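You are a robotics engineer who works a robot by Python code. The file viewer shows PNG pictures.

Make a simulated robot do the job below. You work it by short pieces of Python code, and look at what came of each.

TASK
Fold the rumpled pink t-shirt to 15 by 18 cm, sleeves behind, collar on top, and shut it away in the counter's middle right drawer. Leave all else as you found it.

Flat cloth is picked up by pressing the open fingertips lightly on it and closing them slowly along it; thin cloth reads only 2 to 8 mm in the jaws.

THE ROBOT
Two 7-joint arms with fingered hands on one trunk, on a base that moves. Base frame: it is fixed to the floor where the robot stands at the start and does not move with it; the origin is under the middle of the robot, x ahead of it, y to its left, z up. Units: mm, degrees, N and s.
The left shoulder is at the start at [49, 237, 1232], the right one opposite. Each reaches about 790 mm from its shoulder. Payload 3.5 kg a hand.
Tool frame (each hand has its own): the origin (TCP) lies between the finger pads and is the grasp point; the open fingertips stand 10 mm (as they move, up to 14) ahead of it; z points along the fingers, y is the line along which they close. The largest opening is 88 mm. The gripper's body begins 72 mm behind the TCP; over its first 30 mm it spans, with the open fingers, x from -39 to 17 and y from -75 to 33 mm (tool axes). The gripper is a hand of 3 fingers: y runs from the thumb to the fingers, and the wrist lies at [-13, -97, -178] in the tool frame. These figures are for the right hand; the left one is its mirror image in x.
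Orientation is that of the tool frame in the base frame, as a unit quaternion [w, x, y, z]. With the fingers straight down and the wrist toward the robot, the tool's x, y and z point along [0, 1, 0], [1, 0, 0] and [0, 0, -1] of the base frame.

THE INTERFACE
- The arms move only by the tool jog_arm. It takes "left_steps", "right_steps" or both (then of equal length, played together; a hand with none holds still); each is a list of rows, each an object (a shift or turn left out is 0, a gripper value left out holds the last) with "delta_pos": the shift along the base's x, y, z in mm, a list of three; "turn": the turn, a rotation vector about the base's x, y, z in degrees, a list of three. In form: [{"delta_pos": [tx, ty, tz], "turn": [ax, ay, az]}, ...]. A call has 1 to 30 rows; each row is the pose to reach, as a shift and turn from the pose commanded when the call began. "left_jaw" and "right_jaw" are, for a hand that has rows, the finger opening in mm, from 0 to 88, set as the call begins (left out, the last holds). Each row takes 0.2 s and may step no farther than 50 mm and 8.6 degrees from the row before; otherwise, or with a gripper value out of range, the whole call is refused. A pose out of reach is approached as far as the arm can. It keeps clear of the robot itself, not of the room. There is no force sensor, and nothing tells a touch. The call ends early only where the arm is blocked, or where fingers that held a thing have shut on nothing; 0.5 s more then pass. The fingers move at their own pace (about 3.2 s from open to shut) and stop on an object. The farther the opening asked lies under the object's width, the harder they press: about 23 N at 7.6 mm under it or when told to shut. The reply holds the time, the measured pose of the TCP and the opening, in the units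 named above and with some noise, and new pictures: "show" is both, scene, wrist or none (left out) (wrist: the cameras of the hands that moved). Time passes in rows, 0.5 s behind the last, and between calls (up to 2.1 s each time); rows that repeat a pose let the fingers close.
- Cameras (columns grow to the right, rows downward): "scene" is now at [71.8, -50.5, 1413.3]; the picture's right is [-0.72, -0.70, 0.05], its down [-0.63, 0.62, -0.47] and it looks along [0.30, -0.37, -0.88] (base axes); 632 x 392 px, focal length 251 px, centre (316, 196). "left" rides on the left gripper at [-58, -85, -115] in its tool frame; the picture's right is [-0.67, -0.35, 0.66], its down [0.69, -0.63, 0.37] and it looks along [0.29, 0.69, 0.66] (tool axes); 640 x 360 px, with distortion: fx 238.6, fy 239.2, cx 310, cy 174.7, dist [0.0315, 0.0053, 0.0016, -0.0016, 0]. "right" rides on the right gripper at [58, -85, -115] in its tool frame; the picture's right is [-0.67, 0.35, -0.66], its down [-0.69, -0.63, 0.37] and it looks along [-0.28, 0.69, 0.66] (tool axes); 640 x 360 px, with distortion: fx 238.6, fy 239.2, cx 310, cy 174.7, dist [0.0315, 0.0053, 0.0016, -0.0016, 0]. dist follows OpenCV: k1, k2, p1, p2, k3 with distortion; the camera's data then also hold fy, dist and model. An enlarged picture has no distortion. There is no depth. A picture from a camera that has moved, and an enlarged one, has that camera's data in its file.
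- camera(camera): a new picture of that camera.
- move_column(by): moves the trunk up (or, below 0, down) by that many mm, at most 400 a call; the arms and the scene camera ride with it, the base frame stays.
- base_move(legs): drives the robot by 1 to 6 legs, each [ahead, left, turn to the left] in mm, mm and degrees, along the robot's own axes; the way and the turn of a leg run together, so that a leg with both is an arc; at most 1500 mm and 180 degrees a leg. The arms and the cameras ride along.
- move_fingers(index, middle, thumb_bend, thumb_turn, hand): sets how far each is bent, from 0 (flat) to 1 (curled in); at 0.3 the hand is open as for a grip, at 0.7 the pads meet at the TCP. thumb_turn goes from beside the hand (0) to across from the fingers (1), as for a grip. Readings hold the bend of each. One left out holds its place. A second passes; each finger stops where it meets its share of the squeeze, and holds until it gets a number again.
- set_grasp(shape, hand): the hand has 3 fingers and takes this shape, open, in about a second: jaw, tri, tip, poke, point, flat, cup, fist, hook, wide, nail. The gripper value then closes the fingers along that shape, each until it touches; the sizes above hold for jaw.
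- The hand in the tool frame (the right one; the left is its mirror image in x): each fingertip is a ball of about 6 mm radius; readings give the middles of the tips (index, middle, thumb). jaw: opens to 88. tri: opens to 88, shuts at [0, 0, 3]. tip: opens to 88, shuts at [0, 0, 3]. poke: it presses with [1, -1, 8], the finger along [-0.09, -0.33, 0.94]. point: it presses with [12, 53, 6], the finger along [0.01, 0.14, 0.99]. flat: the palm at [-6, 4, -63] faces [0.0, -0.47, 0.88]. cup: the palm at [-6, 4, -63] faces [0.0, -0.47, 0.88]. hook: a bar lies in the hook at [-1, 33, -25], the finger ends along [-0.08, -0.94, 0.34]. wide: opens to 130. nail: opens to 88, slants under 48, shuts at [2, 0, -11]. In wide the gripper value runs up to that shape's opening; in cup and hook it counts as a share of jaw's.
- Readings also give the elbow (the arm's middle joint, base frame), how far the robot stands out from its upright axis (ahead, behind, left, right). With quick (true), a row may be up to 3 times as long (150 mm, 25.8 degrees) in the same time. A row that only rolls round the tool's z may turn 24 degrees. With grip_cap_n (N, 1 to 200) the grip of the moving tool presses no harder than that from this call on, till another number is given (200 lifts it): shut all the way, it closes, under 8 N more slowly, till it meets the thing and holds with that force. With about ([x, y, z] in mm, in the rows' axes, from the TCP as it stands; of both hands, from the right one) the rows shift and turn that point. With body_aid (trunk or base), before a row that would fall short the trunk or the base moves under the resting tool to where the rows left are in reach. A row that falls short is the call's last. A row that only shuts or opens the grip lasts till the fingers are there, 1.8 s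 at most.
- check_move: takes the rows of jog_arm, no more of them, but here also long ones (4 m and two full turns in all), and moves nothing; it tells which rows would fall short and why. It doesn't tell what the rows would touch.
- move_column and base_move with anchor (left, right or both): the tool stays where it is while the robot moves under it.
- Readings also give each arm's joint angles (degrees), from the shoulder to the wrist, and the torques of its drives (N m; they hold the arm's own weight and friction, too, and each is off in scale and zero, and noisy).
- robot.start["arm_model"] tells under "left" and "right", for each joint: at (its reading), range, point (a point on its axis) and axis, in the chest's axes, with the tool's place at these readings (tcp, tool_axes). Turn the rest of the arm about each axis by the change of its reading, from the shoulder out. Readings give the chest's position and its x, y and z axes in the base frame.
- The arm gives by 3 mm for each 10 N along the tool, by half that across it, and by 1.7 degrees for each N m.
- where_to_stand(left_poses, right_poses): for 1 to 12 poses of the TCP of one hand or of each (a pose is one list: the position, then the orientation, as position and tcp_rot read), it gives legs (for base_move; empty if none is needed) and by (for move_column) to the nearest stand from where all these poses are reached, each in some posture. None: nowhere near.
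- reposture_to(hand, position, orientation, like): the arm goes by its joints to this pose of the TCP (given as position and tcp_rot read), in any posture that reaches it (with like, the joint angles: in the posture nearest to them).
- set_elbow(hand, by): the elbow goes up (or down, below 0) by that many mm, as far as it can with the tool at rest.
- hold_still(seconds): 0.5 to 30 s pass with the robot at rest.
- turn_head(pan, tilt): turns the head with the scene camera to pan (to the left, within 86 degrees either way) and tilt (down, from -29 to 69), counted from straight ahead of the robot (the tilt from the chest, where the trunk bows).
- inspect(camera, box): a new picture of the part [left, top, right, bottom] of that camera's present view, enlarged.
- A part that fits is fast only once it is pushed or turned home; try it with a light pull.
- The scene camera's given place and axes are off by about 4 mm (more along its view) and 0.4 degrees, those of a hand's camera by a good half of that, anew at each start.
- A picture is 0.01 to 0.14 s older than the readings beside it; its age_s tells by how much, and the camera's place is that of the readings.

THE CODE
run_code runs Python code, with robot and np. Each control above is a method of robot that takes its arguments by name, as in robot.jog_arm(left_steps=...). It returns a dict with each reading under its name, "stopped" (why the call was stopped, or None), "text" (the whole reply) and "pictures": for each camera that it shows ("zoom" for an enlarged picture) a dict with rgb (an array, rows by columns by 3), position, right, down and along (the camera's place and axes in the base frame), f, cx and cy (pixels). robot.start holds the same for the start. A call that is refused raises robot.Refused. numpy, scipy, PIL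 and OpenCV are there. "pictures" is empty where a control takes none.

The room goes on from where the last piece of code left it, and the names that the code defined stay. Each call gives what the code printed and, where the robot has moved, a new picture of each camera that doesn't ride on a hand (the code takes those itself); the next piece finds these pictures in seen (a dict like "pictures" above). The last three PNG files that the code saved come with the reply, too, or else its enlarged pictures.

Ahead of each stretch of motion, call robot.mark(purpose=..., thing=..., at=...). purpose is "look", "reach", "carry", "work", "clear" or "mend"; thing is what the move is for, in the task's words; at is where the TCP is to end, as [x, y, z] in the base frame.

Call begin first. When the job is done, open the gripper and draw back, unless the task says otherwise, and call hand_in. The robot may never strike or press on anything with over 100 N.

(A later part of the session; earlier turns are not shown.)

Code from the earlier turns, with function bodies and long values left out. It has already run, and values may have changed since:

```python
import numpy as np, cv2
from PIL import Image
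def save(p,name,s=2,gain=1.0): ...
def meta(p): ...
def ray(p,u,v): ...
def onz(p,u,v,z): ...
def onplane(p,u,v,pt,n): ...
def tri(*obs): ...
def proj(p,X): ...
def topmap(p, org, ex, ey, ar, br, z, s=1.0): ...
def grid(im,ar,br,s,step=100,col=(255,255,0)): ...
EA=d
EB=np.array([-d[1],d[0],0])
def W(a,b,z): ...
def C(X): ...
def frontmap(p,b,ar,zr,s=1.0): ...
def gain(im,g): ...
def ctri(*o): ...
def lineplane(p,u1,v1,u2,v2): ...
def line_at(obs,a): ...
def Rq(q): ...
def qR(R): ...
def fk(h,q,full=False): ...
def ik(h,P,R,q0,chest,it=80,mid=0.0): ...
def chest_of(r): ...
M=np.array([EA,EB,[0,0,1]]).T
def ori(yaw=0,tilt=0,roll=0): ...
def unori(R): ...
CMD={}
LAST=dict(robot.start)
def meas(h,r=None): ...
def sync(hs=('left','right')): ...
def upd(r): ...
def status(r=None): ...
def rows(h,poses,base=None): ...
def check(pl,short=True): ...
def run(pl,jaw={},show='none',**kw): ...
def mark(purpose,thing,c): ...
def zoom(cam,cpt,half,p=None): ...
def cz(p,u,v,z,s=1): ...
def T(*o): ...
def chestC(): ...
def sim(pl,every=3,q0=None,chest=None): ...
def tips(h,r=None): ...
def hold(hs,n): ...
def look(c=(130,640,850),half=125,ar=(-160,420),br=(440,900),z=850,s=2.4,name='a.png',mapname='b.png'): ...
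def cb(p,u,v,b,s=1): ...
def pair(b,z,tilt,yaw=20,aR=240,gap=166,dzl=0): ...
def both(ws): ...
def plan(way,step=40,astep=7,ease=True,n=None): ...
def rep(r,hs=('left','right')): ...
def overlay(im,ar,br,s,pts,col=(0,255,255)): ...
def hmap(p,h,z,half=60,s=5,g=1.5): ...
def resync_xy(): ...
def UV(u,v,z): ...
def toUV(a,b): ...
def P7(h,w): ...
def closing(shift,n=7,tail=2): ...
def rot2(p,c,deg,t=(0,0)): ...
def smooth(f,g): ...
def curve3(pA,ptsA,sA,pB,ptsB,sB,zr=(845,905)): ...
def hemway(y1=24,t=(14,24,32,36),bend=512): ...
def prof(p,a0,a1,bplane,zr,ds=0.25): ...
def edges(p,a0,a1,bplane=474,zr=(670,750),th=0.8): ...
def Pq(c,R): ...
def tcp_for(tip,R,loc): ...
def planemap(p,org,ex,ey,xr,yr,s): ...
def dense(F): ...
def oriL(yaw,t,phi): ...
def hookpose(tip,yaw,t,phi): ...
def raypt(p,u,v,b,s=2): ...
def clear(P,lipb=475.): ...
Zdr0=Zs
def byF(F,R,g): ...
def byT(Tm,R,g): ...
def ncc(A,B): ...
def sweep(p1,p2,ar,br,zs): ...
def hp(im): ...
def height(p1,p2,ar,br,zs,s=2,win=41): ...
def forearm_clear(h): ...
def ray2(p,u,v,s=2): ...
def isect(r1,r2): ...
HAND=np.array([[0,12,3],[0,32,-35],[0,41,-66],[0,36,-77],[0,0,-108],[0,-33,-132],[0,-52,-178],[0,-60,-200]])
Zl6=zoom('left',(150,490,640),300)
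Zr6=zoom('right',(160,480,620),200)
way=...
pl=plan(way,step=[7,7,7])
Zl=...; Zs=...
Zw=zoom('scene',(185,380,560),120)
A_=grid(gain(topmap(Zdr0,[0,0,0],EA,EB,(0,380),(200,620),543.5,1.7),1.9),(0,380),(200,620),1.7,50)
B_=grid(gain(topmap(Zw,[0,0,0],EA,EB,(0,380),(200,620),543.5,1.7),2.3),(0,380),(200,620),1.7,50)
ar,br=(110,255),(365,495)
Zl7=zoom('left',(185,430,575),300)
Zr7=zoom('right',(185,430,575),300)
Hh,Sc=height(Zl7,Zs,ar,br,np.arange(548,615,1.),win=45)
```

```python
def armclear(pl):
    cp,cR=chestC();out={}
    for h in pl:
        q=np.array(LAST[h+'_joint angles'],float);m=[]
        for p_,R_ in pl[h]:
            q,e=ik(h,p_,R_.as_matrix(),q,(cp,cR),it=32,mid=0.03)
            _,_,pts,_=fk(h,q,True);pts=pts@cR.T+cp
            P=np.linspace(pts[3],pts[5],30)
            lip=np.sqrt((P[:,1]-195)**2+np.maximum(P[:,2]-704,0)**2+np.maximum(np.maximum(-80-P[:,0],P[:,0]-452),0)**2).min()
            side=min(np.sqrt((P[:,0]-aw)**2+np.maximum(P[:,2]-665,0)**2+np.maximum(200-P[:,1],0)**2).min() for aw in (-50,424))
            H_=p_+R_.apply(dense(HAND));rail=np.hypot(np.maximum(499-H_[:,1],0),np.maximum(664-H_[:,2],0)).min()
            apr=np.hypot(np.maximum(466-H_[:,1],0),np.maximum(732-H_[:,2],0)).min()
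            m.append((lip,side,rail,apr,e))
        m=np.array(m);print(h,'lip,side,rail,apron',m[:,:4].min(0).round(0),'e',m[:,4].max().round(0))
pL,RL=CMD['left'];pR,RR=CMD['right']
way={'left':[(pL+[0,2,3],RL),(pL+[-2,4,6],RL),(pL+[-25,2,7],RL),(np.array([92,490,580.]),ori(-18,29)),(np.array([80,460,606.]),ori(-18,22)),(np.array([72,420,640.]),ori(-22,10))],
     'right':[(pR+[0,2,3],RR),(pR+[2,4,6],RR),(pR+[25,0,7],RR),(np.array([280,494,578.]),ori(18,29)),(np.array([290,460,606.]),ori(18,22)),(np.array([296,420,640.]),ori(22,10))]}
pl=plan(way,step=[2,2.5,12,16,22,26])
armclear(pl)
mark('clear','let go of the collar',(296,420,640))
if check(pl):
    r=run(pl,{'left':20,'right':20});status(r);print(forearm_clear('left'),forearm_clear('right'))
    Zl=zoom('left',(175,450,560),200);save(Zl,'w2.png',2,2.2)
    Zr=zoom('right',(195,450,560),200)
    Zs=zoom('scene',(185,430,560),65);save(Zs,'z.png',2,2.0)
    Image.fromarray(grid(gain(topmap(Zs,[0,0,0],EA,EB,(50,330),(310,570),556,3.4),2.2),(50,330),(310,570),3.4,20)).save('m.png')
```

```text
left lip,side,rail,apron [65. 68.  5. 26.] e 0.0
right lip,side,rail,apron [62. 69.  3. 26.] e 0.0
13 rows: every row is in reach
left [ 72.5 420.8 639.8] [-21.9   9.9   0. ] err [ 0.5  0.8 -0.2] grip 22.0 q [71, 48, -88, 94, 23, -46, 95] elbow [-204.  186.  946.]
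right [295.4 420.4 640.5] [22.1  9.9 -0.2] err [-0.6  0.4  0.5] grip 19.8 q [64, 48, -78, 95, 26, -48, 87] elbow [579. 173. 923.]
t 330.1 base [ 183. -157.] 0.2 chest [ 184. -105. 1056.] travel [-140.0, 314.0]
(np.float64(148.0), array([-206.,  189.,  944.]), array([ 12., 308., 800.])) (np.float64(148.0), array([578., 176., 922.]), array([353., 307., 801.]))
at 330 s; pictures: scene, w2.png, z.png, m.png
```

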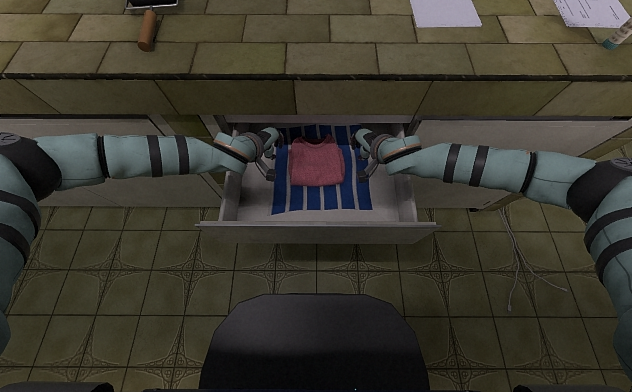

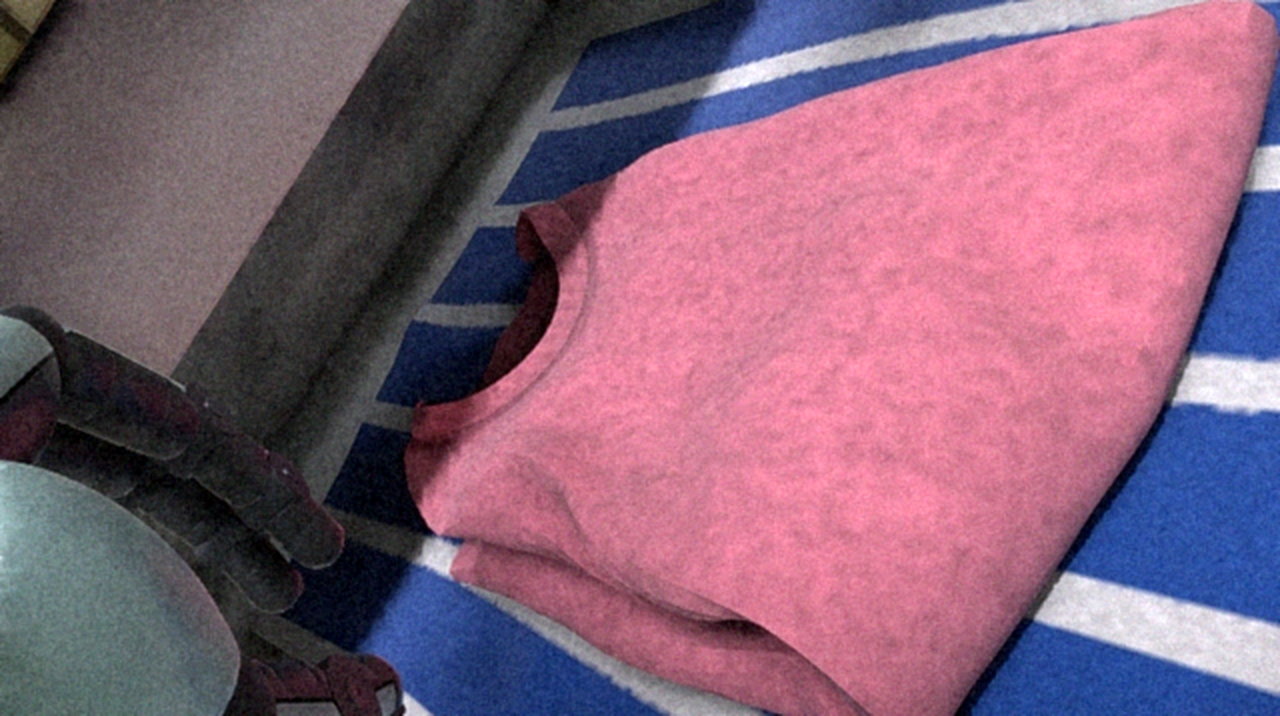

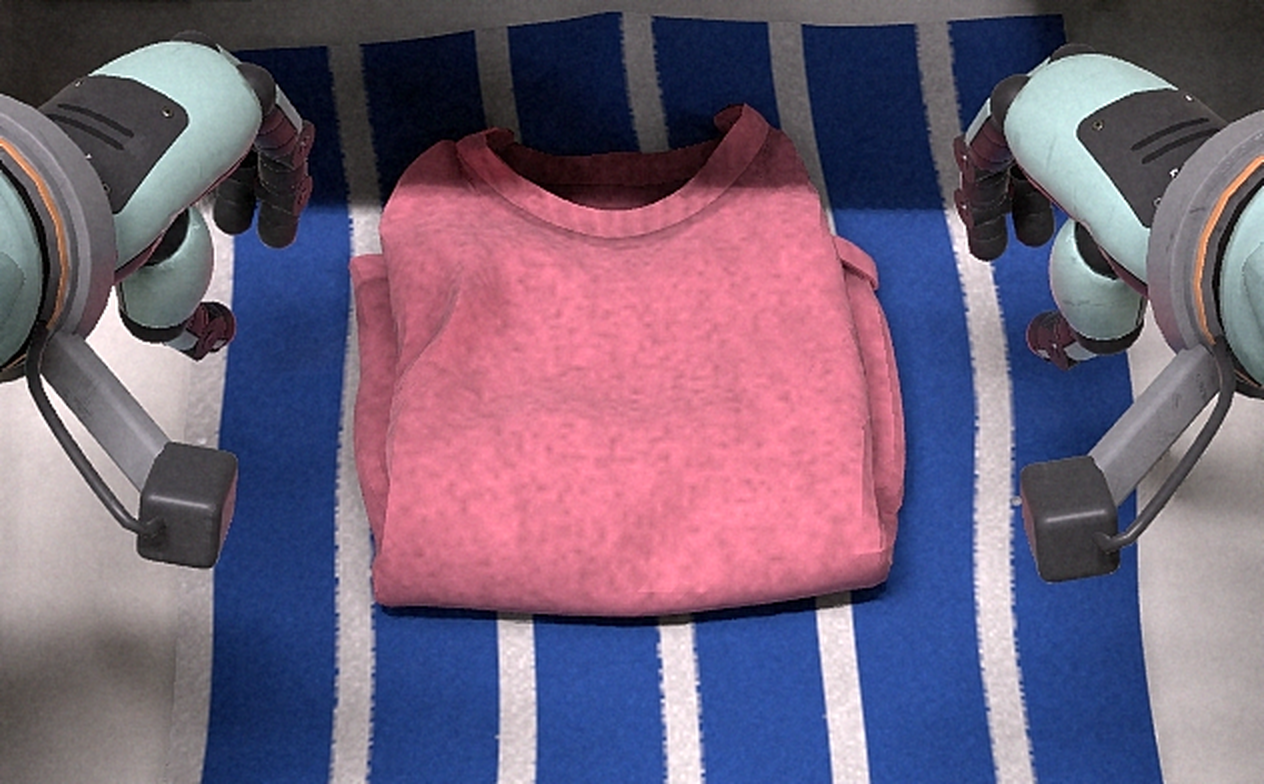

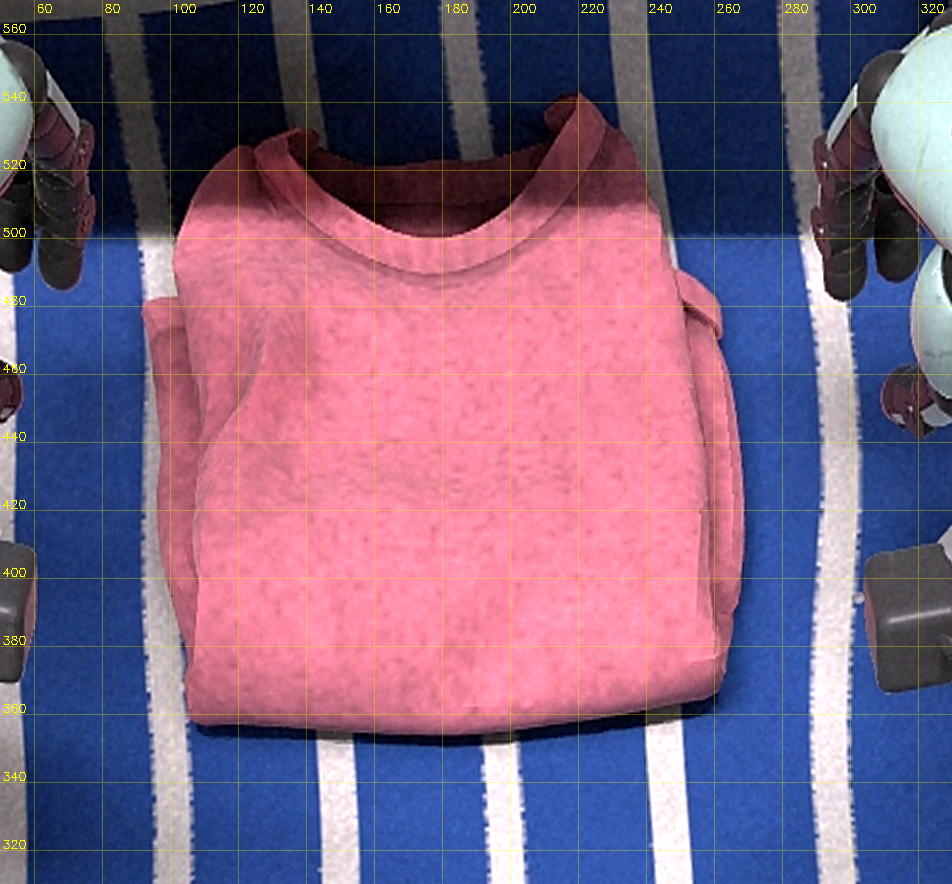

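```python
print({h:(np.round(C(CMD[h][0]),1)) for h in CMD} if isinstance(CMD['left'],(tuple,list)) else CMD)
Zs=zoom('scene',(185,430,560),65)
Image.fromarray(grid(gain(topmap(Zs,[0,0,0],EA,EB,(20,360),(240,600),556,3.0),2.2),(20,360),(240,600),3.0,20)).save('m.png')
p=robot.camera(camera='scene')['pictures']['scene']
save(p,'s.png',2,1.5)
```

```text
{'left': array([-411.3, -111.4,  640. ]), 'right': array([-505.6,   91.8,  640. ])}
at 330 s; pictures: m.png, s.png
```

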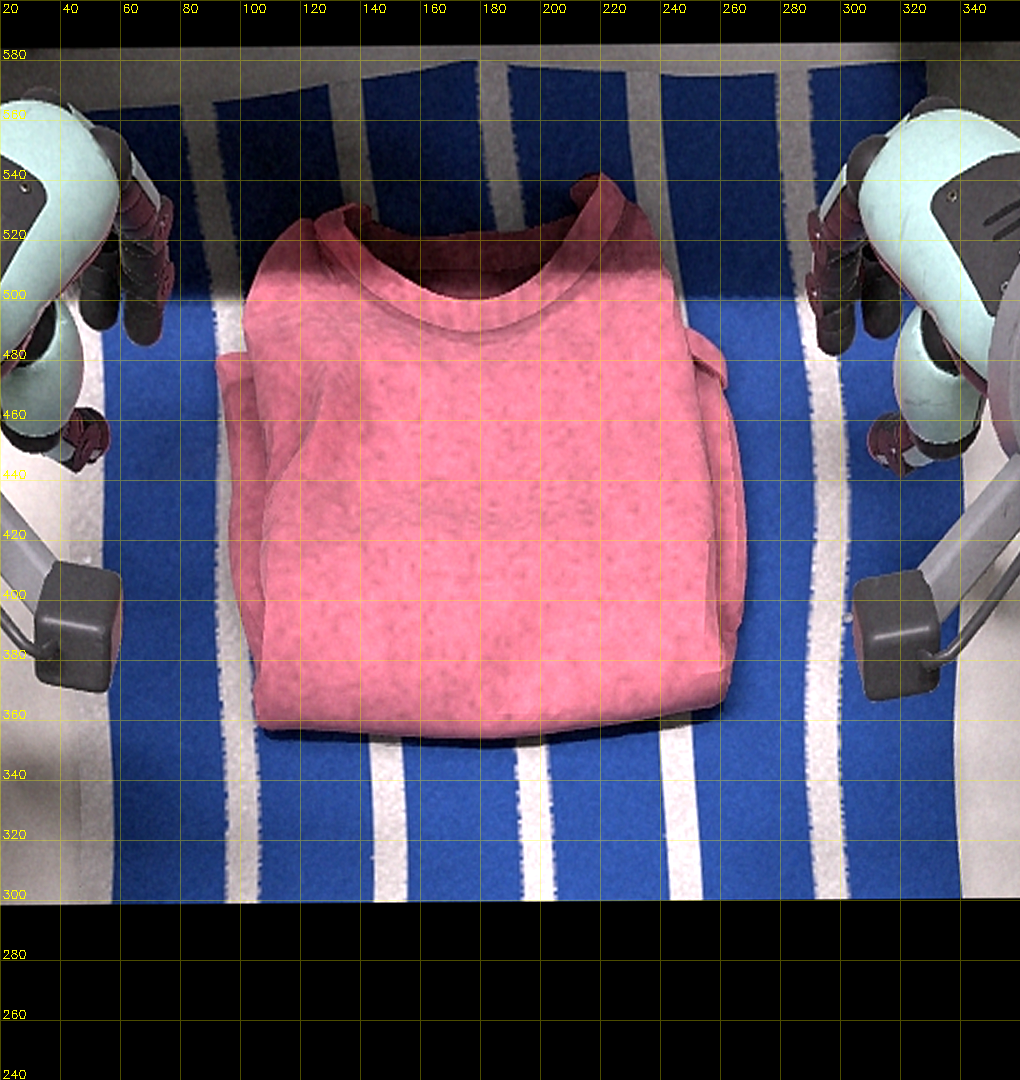

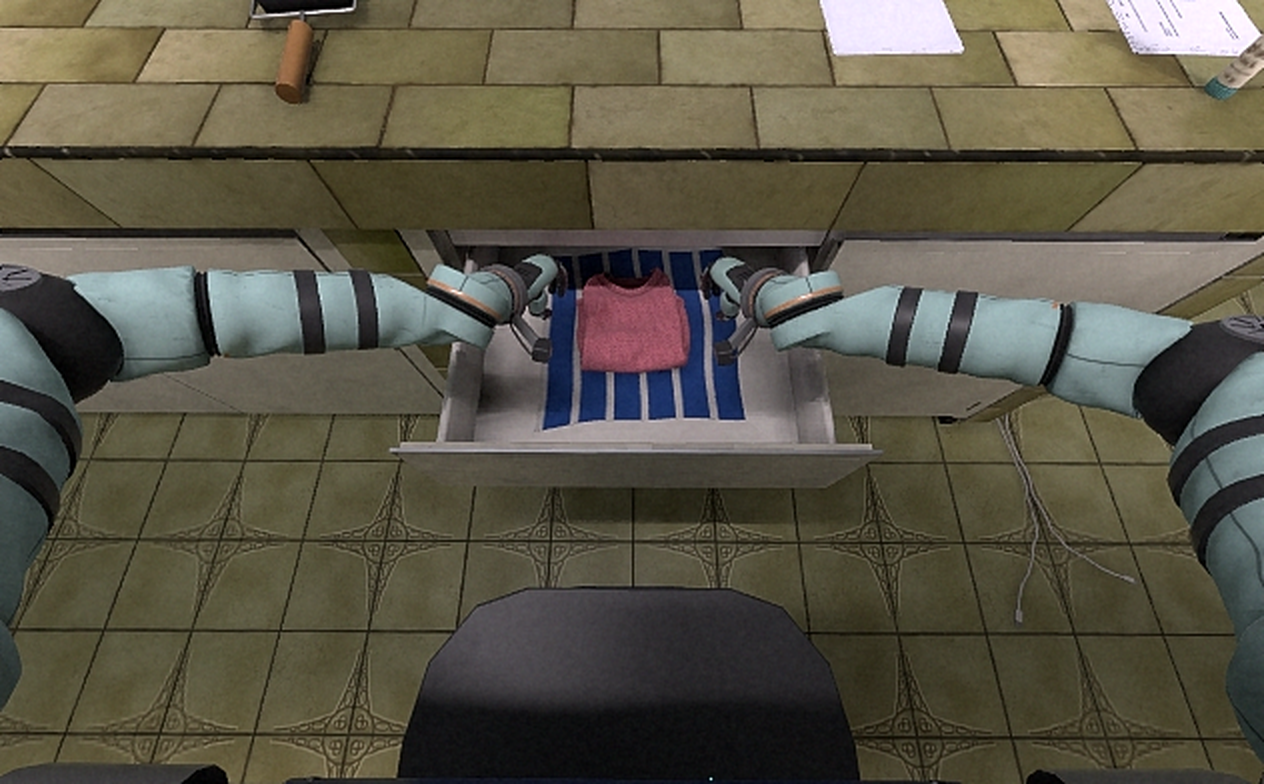

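```python
pl_=robot.camera(camera='left')['pictures']['left'];pr_=robot.camera(camera='right')['pictures']['right']
Zl=zoom('left',(140,440,556),130,pl_);Zr=zoom('right',(225,440,556),130,pr_)
save(Zl,'zl.png',1.5,1.5);save(Zr,'zr.png',1.5,1.5)
print(C(Zl['position']),C(Zr['position']),C(Zs['position']))
for bb in (430,438):
  for t in (0,5):
    RL=oriL(4,t,-14);RR=oriL(4,t,14)
    pl=plan({'left':[((70,bb,590),RL),((72,bb,557),RL),((102,bb,557),RL)],'right':[((292,bb,590),RR),((290,bb,557),RR),((257,bb,557),RR)]},step=[25,15,8])
    print(bb,t,len(pl['left']));armclear(pl)
    for h,R,p in (('left',RL,(102,bb,557)),('right',RR,(257,bb,557))):
        s=-1 if h=='left' else 1
        print(h,(R.apply(np.array([[5*s,33.5,3],[-9*s,34,3],[0,-34,2]]))+p).round(1).tolist())
```

```text
[ 86.7159054  302.36402192 738.2       ] [280.83843107 302.12943524 739.        ] [ 183.45632079   40.34474394 1227.9       ]
430 0 12
left lip,side,rail,apron [100.  95.  30.  26.] e 0.0
right lip,side,rail,apron [98. 92. 30. 26.] e 0.0
left [[105.3, 463.8, 554.7], [91.7, 463.3, 551.3], [104.8, 396.1, 555.6]]
right [[249.2, 463.1, 555.9], [262.7, 464.5, 552.5], [258.8, 396.1, 554.5]]
430 5 12
left lip,side,rail,apron [81. 89. 35. 27.] e 0.0
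right lip,side,rail,apron [79. 84. 35. 27.] e 0.0
left [[104.6, 463.9, 557.6], [91.0, 463.4, 554.2], [105.5, 396.4, 552.8]]
right [[249.9, 463.2, 558.7], [263.4, 464.7, 555.4], [258.1, 396.4, 551.6]]
438 0 12
left lip,side,rail,apron [105.  95.  23.  25.] e 0.0
right lip,side,rail,apron [103.  92.  22.  25.] e 0.0
left [[105.3, 471.8, 554.7], [91.7, 471.3, 551.3], [104.8, 404.1, 555.6]]
right [[249.2, 471.1, 555.9], [262.7, 472.5, 552.5], [258.8, 404.1, 554.5]]
438 5 12
left lip,side,rail,apron [86. 89. 27. 26.] e 0.0
right lip,side,rail,apron [83. 85. 27. 26.] e 0.0
left [[104.6, 471.9, 557.6], [91.0, 471.4, 554.2], [105.5, 404.4, 552.8]]
right [[249.9, 471.2, 558.7], [263.4, 472.7, 555.4], [258.1, 404.4, 551.6]]
at 330 s; pictures: zl.png, zr.png
```

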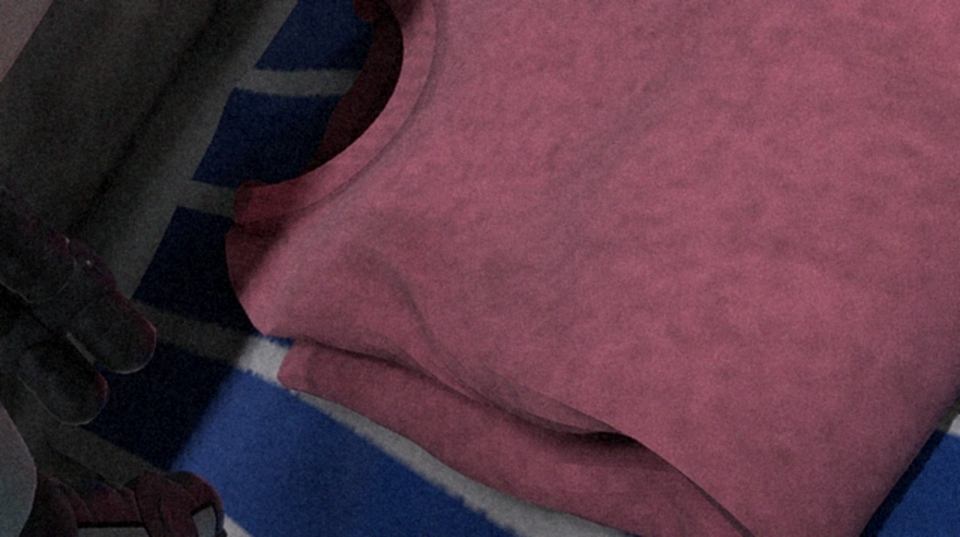

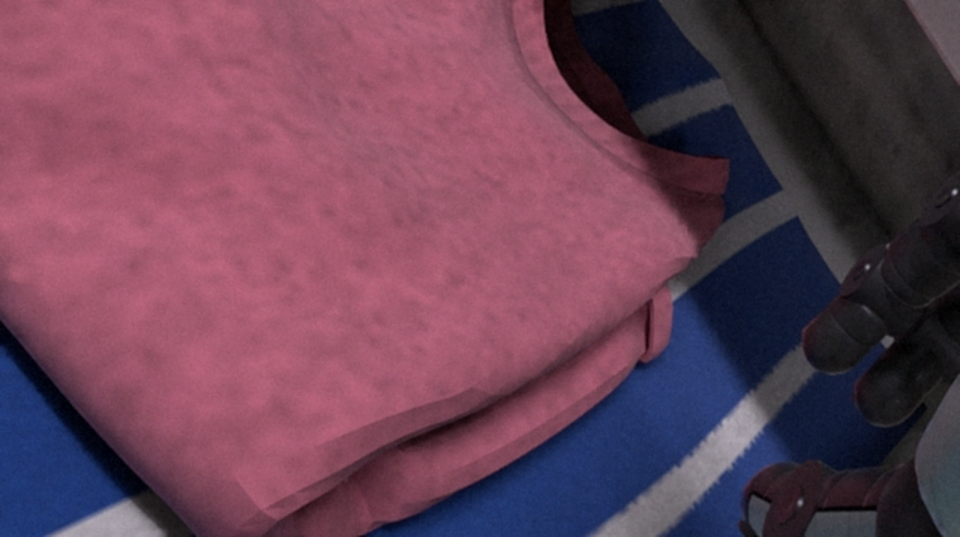

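```python
RL=oriL(2,0,-12);RR=oriL(3,0,12)
zt=556.3
pl=plan({'left':[((70,442,590),RL),((72,444,zt),RL)],'right':[((292,436,590),RR),((290,437,zt),RR)]},step=[20,14])
armclear(pl);print(check(pl))
mark('reach','sides of the folded t-shirt',(290,437,zt))
r=run(pl,{'left':48,'right':48})
print(tips('left'),tips('right'))
if not r['stopped']:
    mark('work','tuck in the sides of the folded t-shirt',(256,437,zt))
    pl=plan({'left':[((103,444,zt),RL)],'right':[((256,437,zt),RR)]},step=6)
    r=run(pl)
    print(tips('left'),tips('right'))
Zs=zoom('scene',(185,430,560),65)
Image.fromarray(grid(gain(topmap(Zs,[0,0,0],EA,EB,(50,330),(310,570),556,3.4),2.2),(50,330),(310,570),3.4,20)).save('m.png')
Zl=zoom('left',(120,440,556),130);Zr=zoom('right',(245,440,556),130)
save(Zl,'zl.png',1.5,1.5);save(Zr,'zr.png',1.5,1.5)
```

```text
left lip,side,rail,apron [115.  97.  19.  25.] e 0.0
right lip,side,rail,apron [107.  97.  25.  26.] e 0.0
8 rows: every row is in reach
True
[[ 76.8 473.8 555.7]
 [ 63.1 475.  550.5]
 [ 73.5 414.9 555.1]] [[282.6 467.4 554. ]
 [296.5 467.9 550.9]
 [290.4 408.2 553.3]]
[[108.1 474.  555.8]
 [ 94.4 475.2 550.5]
 [104.9 415.1 555. ]] [[248.7 467.5 554.7]
 [262.7 468.1 551.5]
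 [256.4 408.3 553.8]]
at 334 s; pictures: scene, m.png, zl.png, zr.png
```

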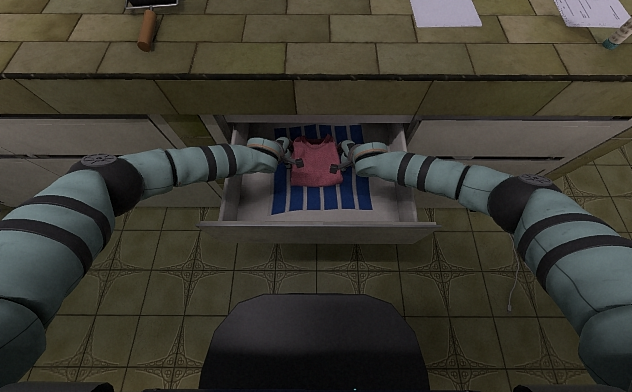

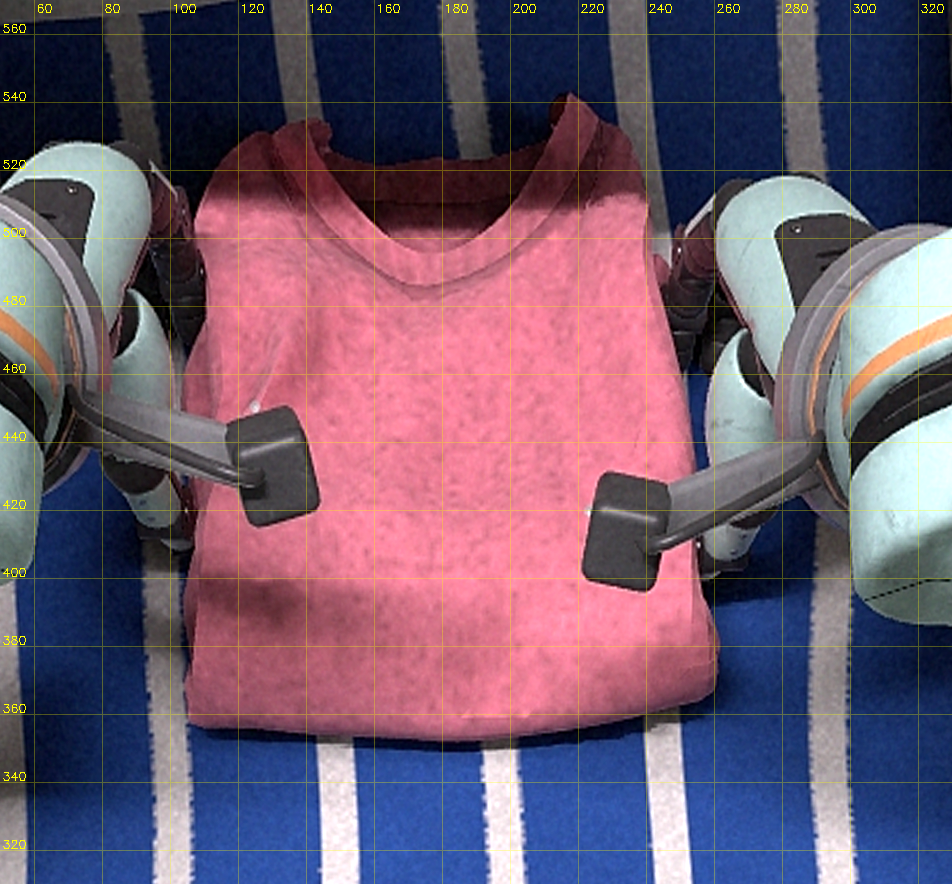

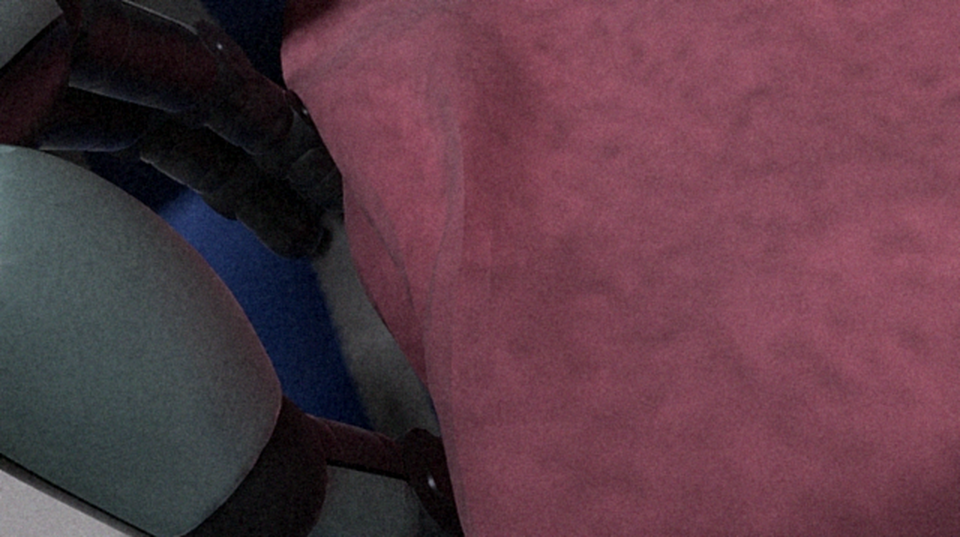

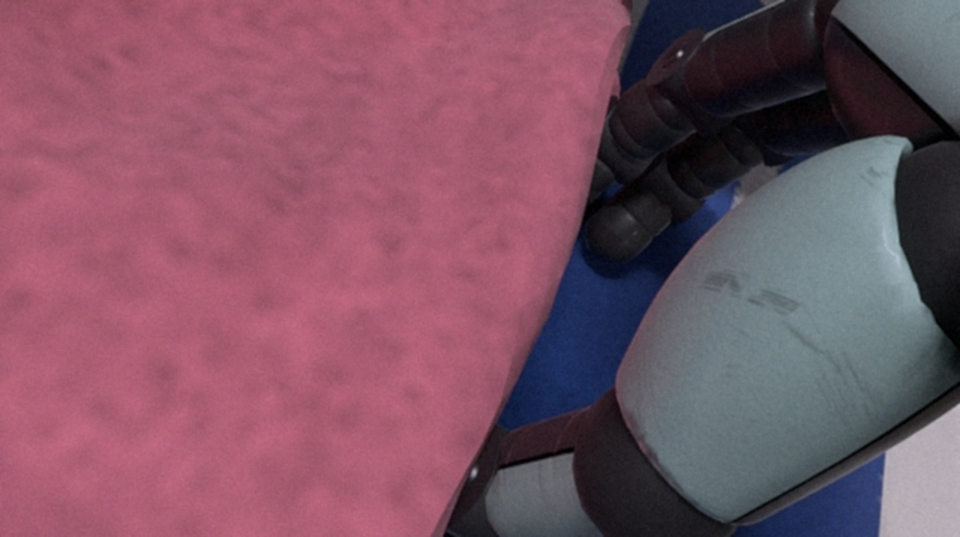

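```python
mark('clear','folded t-shirt',(296,430,600))
pl=plan({'left':[((80,444,zt+1),RL),((66,436,600),RL)],'right':[((280,437,zt+1),RR),((296,430,600),RR)]},step=[9,20])
armclear(pl)
r=run(pl)
Zs=zoom('scene',(185,430,560),65)
Image.fromarray(grid(gain(topmap(Zs,[0,0,0],EA,EB,(50,330),(310,570),556,3.4),2.2),(50,330),(310,570),3.4,20)).save('m.png')
Zl=zoom('left',(130,440,560),150);Zr=zoom('right',(235,440,560),150)
save(Zl,'zl.png',1.5,1.5);save(Zr,'zr.png',1.5,1.5)
```

```text
left lip,side,rail,apron [122. 104.  22.  40.] e 0.0
right lip,side,rail,apron [111. 105.  28.  43.] e 0.0
at 336 s; pictures: scene, m.png, zl.png, zr.png
```

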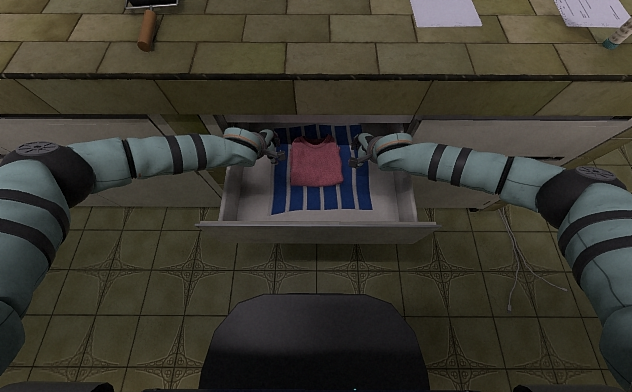

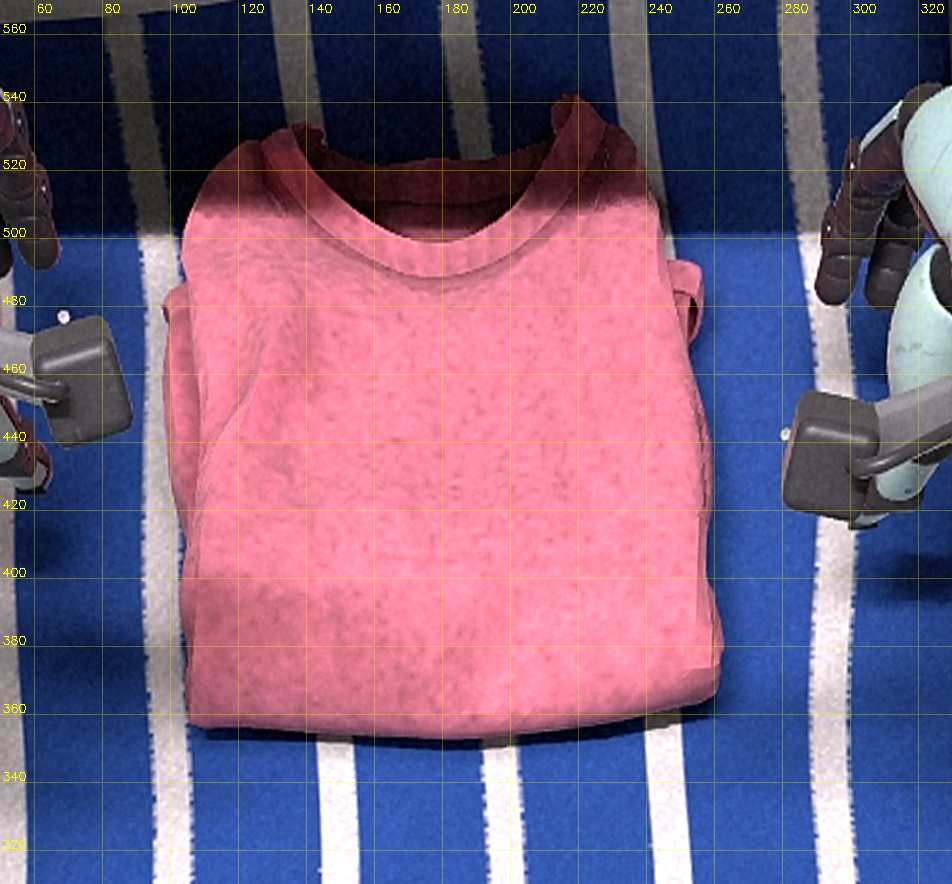

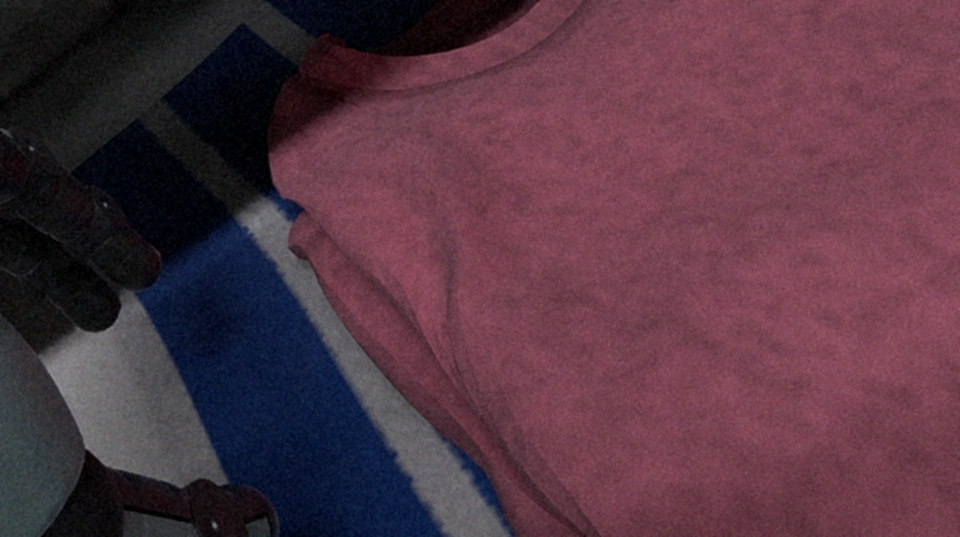

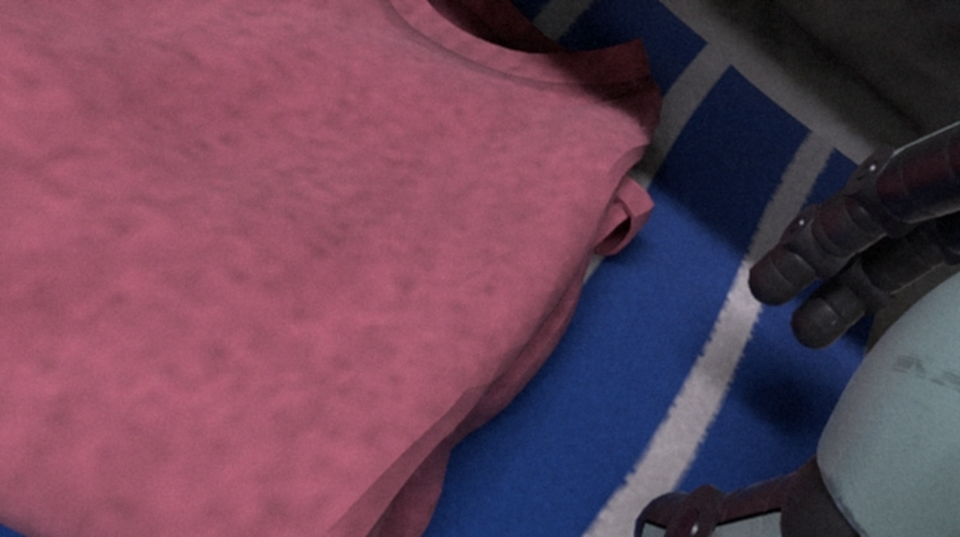

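```python
def outline(Z,z):
    s=3;ar=(50,330);br=(310,570)
    im=topmap(Z,[0,0,0],EA,EB,ar,br,z,s).astype(float)
    im=cv2.GaussianBlur(im,(0,0),1.5)
    m=((im[...,0]>1.45*im[...,1]+2)&(im[...,0]>1.2*im[...,2])).astype(np.uint8)
    m=cv2.morphologyEx(m,cv2.MORPH_OPEN,np.ones((5,5),np.uint8))
    n,l,st,_=cv2.connectedComponentsWithStats(m);k=l[int((570-430)*s),int(130*s)]
    m=(l==k).astype(np.uint8)
    c=max(cv2.findContours(m,cv2.RETR_EXTERNAL,cv2.CHAIN_APPROX_NONE)[0],key=len)[:,0,:].astype(np.float32)
    P=np.c_[ar[0]+c[:,0]/s,br[1]-c[:,1]/s].astype(np.float32)
    return P,m
for z in (552,560,570):
    P,m=outline(Zs,z);print(z,cv2.minAreaRect(P),m.sum()/9)
pL=robot.camera(camera='left')['pictures']['left'];pR=robot.camera(camera='right')['pictures']['right']
ZL=zoom('left',(180,440,575),170,pL);ZR=zoom('right',(180,440,575),170,pR)
zs=np.arange(544,610,1.0)
H,S=height(ZL,ZR,(90,270),(345,550),zs,s=2,win=41)
np.set_printoptions(linewidth=200)
print('a',list(range(100,265,15)))
for b in range(530,350,-15):
    print(b,[ (int(H[(550-b)*2,(a-90)*2]) if S[(550-b)*2,(a-90)*2]>0.25 else 0) for a in range(100,265,15)])
save(ZL,'zl.png',1.5,1.5);save(ZR,'zr.png',1.5,1.5)
```

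```text
552 ((178.85986328125, 448.1365661621094), (160.86026000976562, 187.44747924804688), 4.277934551239014) 26299.222222222223
560 ((178.887451171875, 443.30242919921875), (158.89317321777344, 185.16661071777344), 4.2838134765625) 25681.11111111111
570 ((178.9586181640625, 437.225341796875), (156.5094757080078, 182.2783660888672), 4.236394882202148) 24911.777777777777
a [100, 115, 130, 145, 160, 175, 190, 205, 220, 235, 250]
530 [577, 544, 586, 0, 586, 599, 598, 587, 586, 555, 566]
515 [559, 586, 586, 557, 586, 586, 587, 587, 564, 569, 569]
500 [559, 560, 556, 555, 551, 556, 561, 561, 571, 566, 569]
485 [580, 563, 574, 581, 554, 562, 564, 563, 601, 571, 572]
470 [568, 569, 569, 584, 609, 580, 568, 581, 586, 575, 567]
455 [569, 569, 587, 0, 597, 607, 593, 0, 598, 577, 572]
440 [579, 591, 597, 597, 580, 0, 582, 609, 569, 591, 574]
425 [573, 575, 583, 565, 0, 601, 594, 594, 583, 559, 560]
410 [573, 574, 575, 563, 0, 565, 605, 586, 559, 560, 560]
395 [574, 575, 575, 576, 577, 547, 562, 559, 559, 559, 560]
380 [0, 582, 576, 577, 578, 578, 558, 559, 559, 559, 0]
365 [0, 0, 0, 577, 578, 578, 558, 558, 559, 0, 0]
at 336 s; pictures: zl.png, zr.png
```

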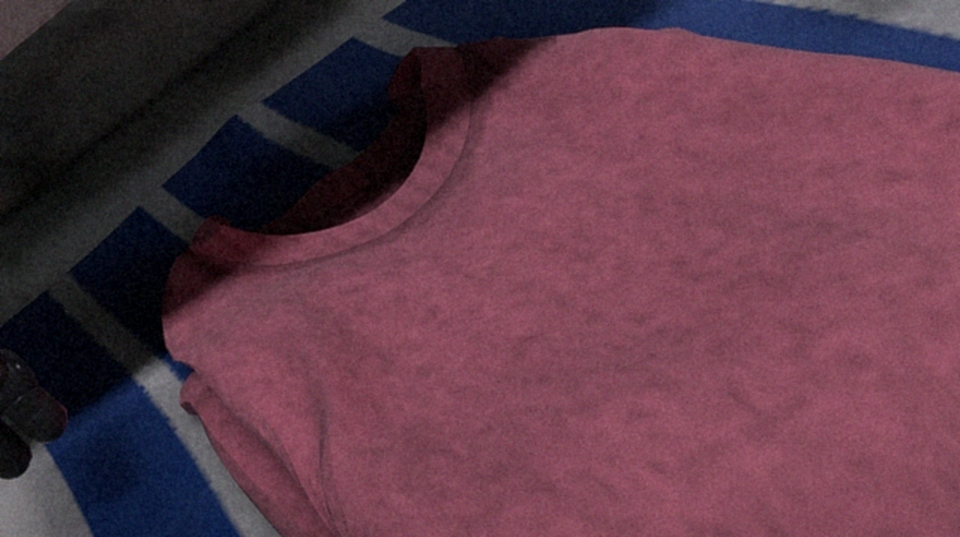

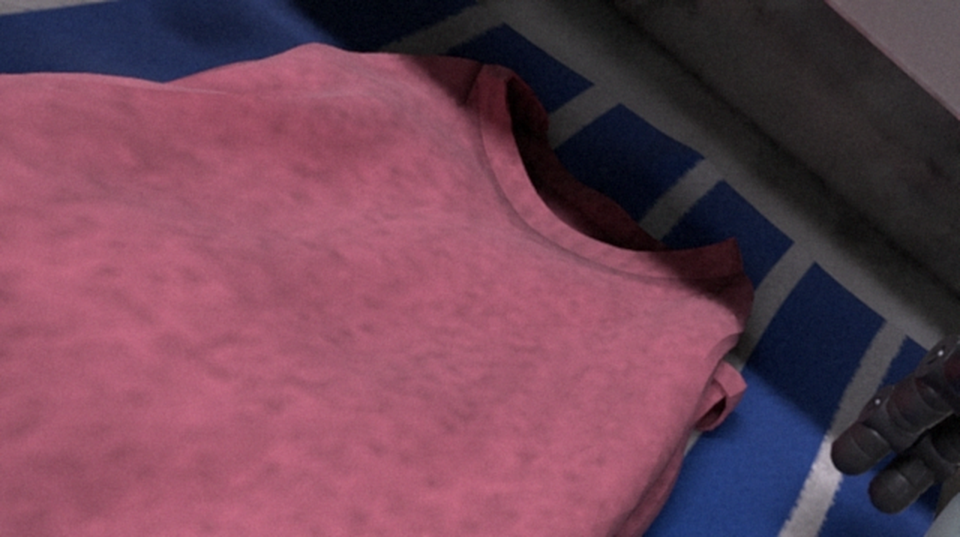

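```python
print('left tip',T((ZL,207,216,1.5),(ZR,484,65,1.5)))
print('right tip',T((ZL,414,48,1.5),(ZR,736,239,1.5)))
# stereo between scene zoom and hand cams, better window
Z2=zoom('scene',(180,440,570),52)
for nm,Zh in (('L',ZL),('R',ZR)):
    H,S=height(Z2,Zh,(90,270),(345,550),zs,s=2,win=61)
    print(nm,list(range(100,265,15)))
    for b in range(530,350,-15):
        print(b,[ (int(H[(550-b)*2,(a-90)*2]) if S[(550-b)*2,(a-90)*2]>0.2 else 0) for a in range(100,265,15)])
save(Z2,'z2.png',2,2.0);save(pL,'pl.png',1.5,1.5);save(pR,'pr.png',1.5,1.5)
```

```text
left tip (array([134.4, 513.9, 578.4]), [2.1, 2.1])
right tip (array([220.1, 537.4, 566.8]), [0.7, 0.7])
L [100, 115, 130, 145, 160, 175, 190, 205, 220, 235, 250]
530 [544, 554, 0, 0, 559, 548, 544, 544, 556, 572, 571]
515 [544, 570, 565, 561, 561, 559, 552, 557, 562, 573, 573]
500 [544, 544, 561, 560, 560, 559, 556, 558, 562, 570, 570]
485 [544, 547, 563, 561, 559, 559, 559, 560, 565, 570, 570]
470 [0, 557, 569, 564, 563, 563, 567, 567, 567, 568, 587]
455 [0, 566, 572, 566, 566, 568, 568, 568, 569, 574, 590]
440 [0, 569, 575, 568, 569, 569, 569, 570, 571, 574, 591]
425 [0, 0, 578, 572, 599, 571, 570, 571, 572, 592, 592]
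410 [0, 0, 0, 581, 600, 580, 580, 0, 0, 546, 0]
395 [0, 0, 0, 0, 0, 581, 580, 0, 0, 546, 0]
380 [0, 0, 0, 0, 0, 581, 580, 0, 0, 0, 0]
365 [0, 0, 0, 0, 0, 0, 581, 0, 0, 0, 0]
R [100, 115, 130, 145, 160, 175, 190, 205, 220, 235, 250]
530 [0, 0, 566, 547, 547, 547, 609, 609, 609, 609, 609]
515 [562, 562, 565, 546, 553, 561, 563, 563, 567, 564, 558]
500 [562, 562, 565, 544, 555, 563, 564, 563, 570, 571, 571]
485 [555, 562, 567, 564, 557, 564, 564, 564, 565, 569, 553]
470 [555, 570, 570, 568, 579, 574, 567, 567, 586, 558, 552]
455 [554, 571, 574, 568, 567, 567, 566, 566, 566, 564, 562]
440 [582, 572, 575, 607, 569, 569, 567, 567, 567, 570, 572]
425 [583, 584, 583, 577, 572, 571, 569, 569, 569, 573, 577]
410 [0, 0, 558, 577, 579, 577, 575, 574, 600, 601, 0]
395 [0, 0, 0, 0, 577, 578, 576, 0, 0, 0, 0]
380 [0, 0, 568, 0, 0, 0, 0, 0, 0, 0, 0]
365 [0, 0, 0, 0, 0, 0, 0, 0, 0, 0, 0]
at 336 s; pictures: z2.png, pl.png, pr.png
```

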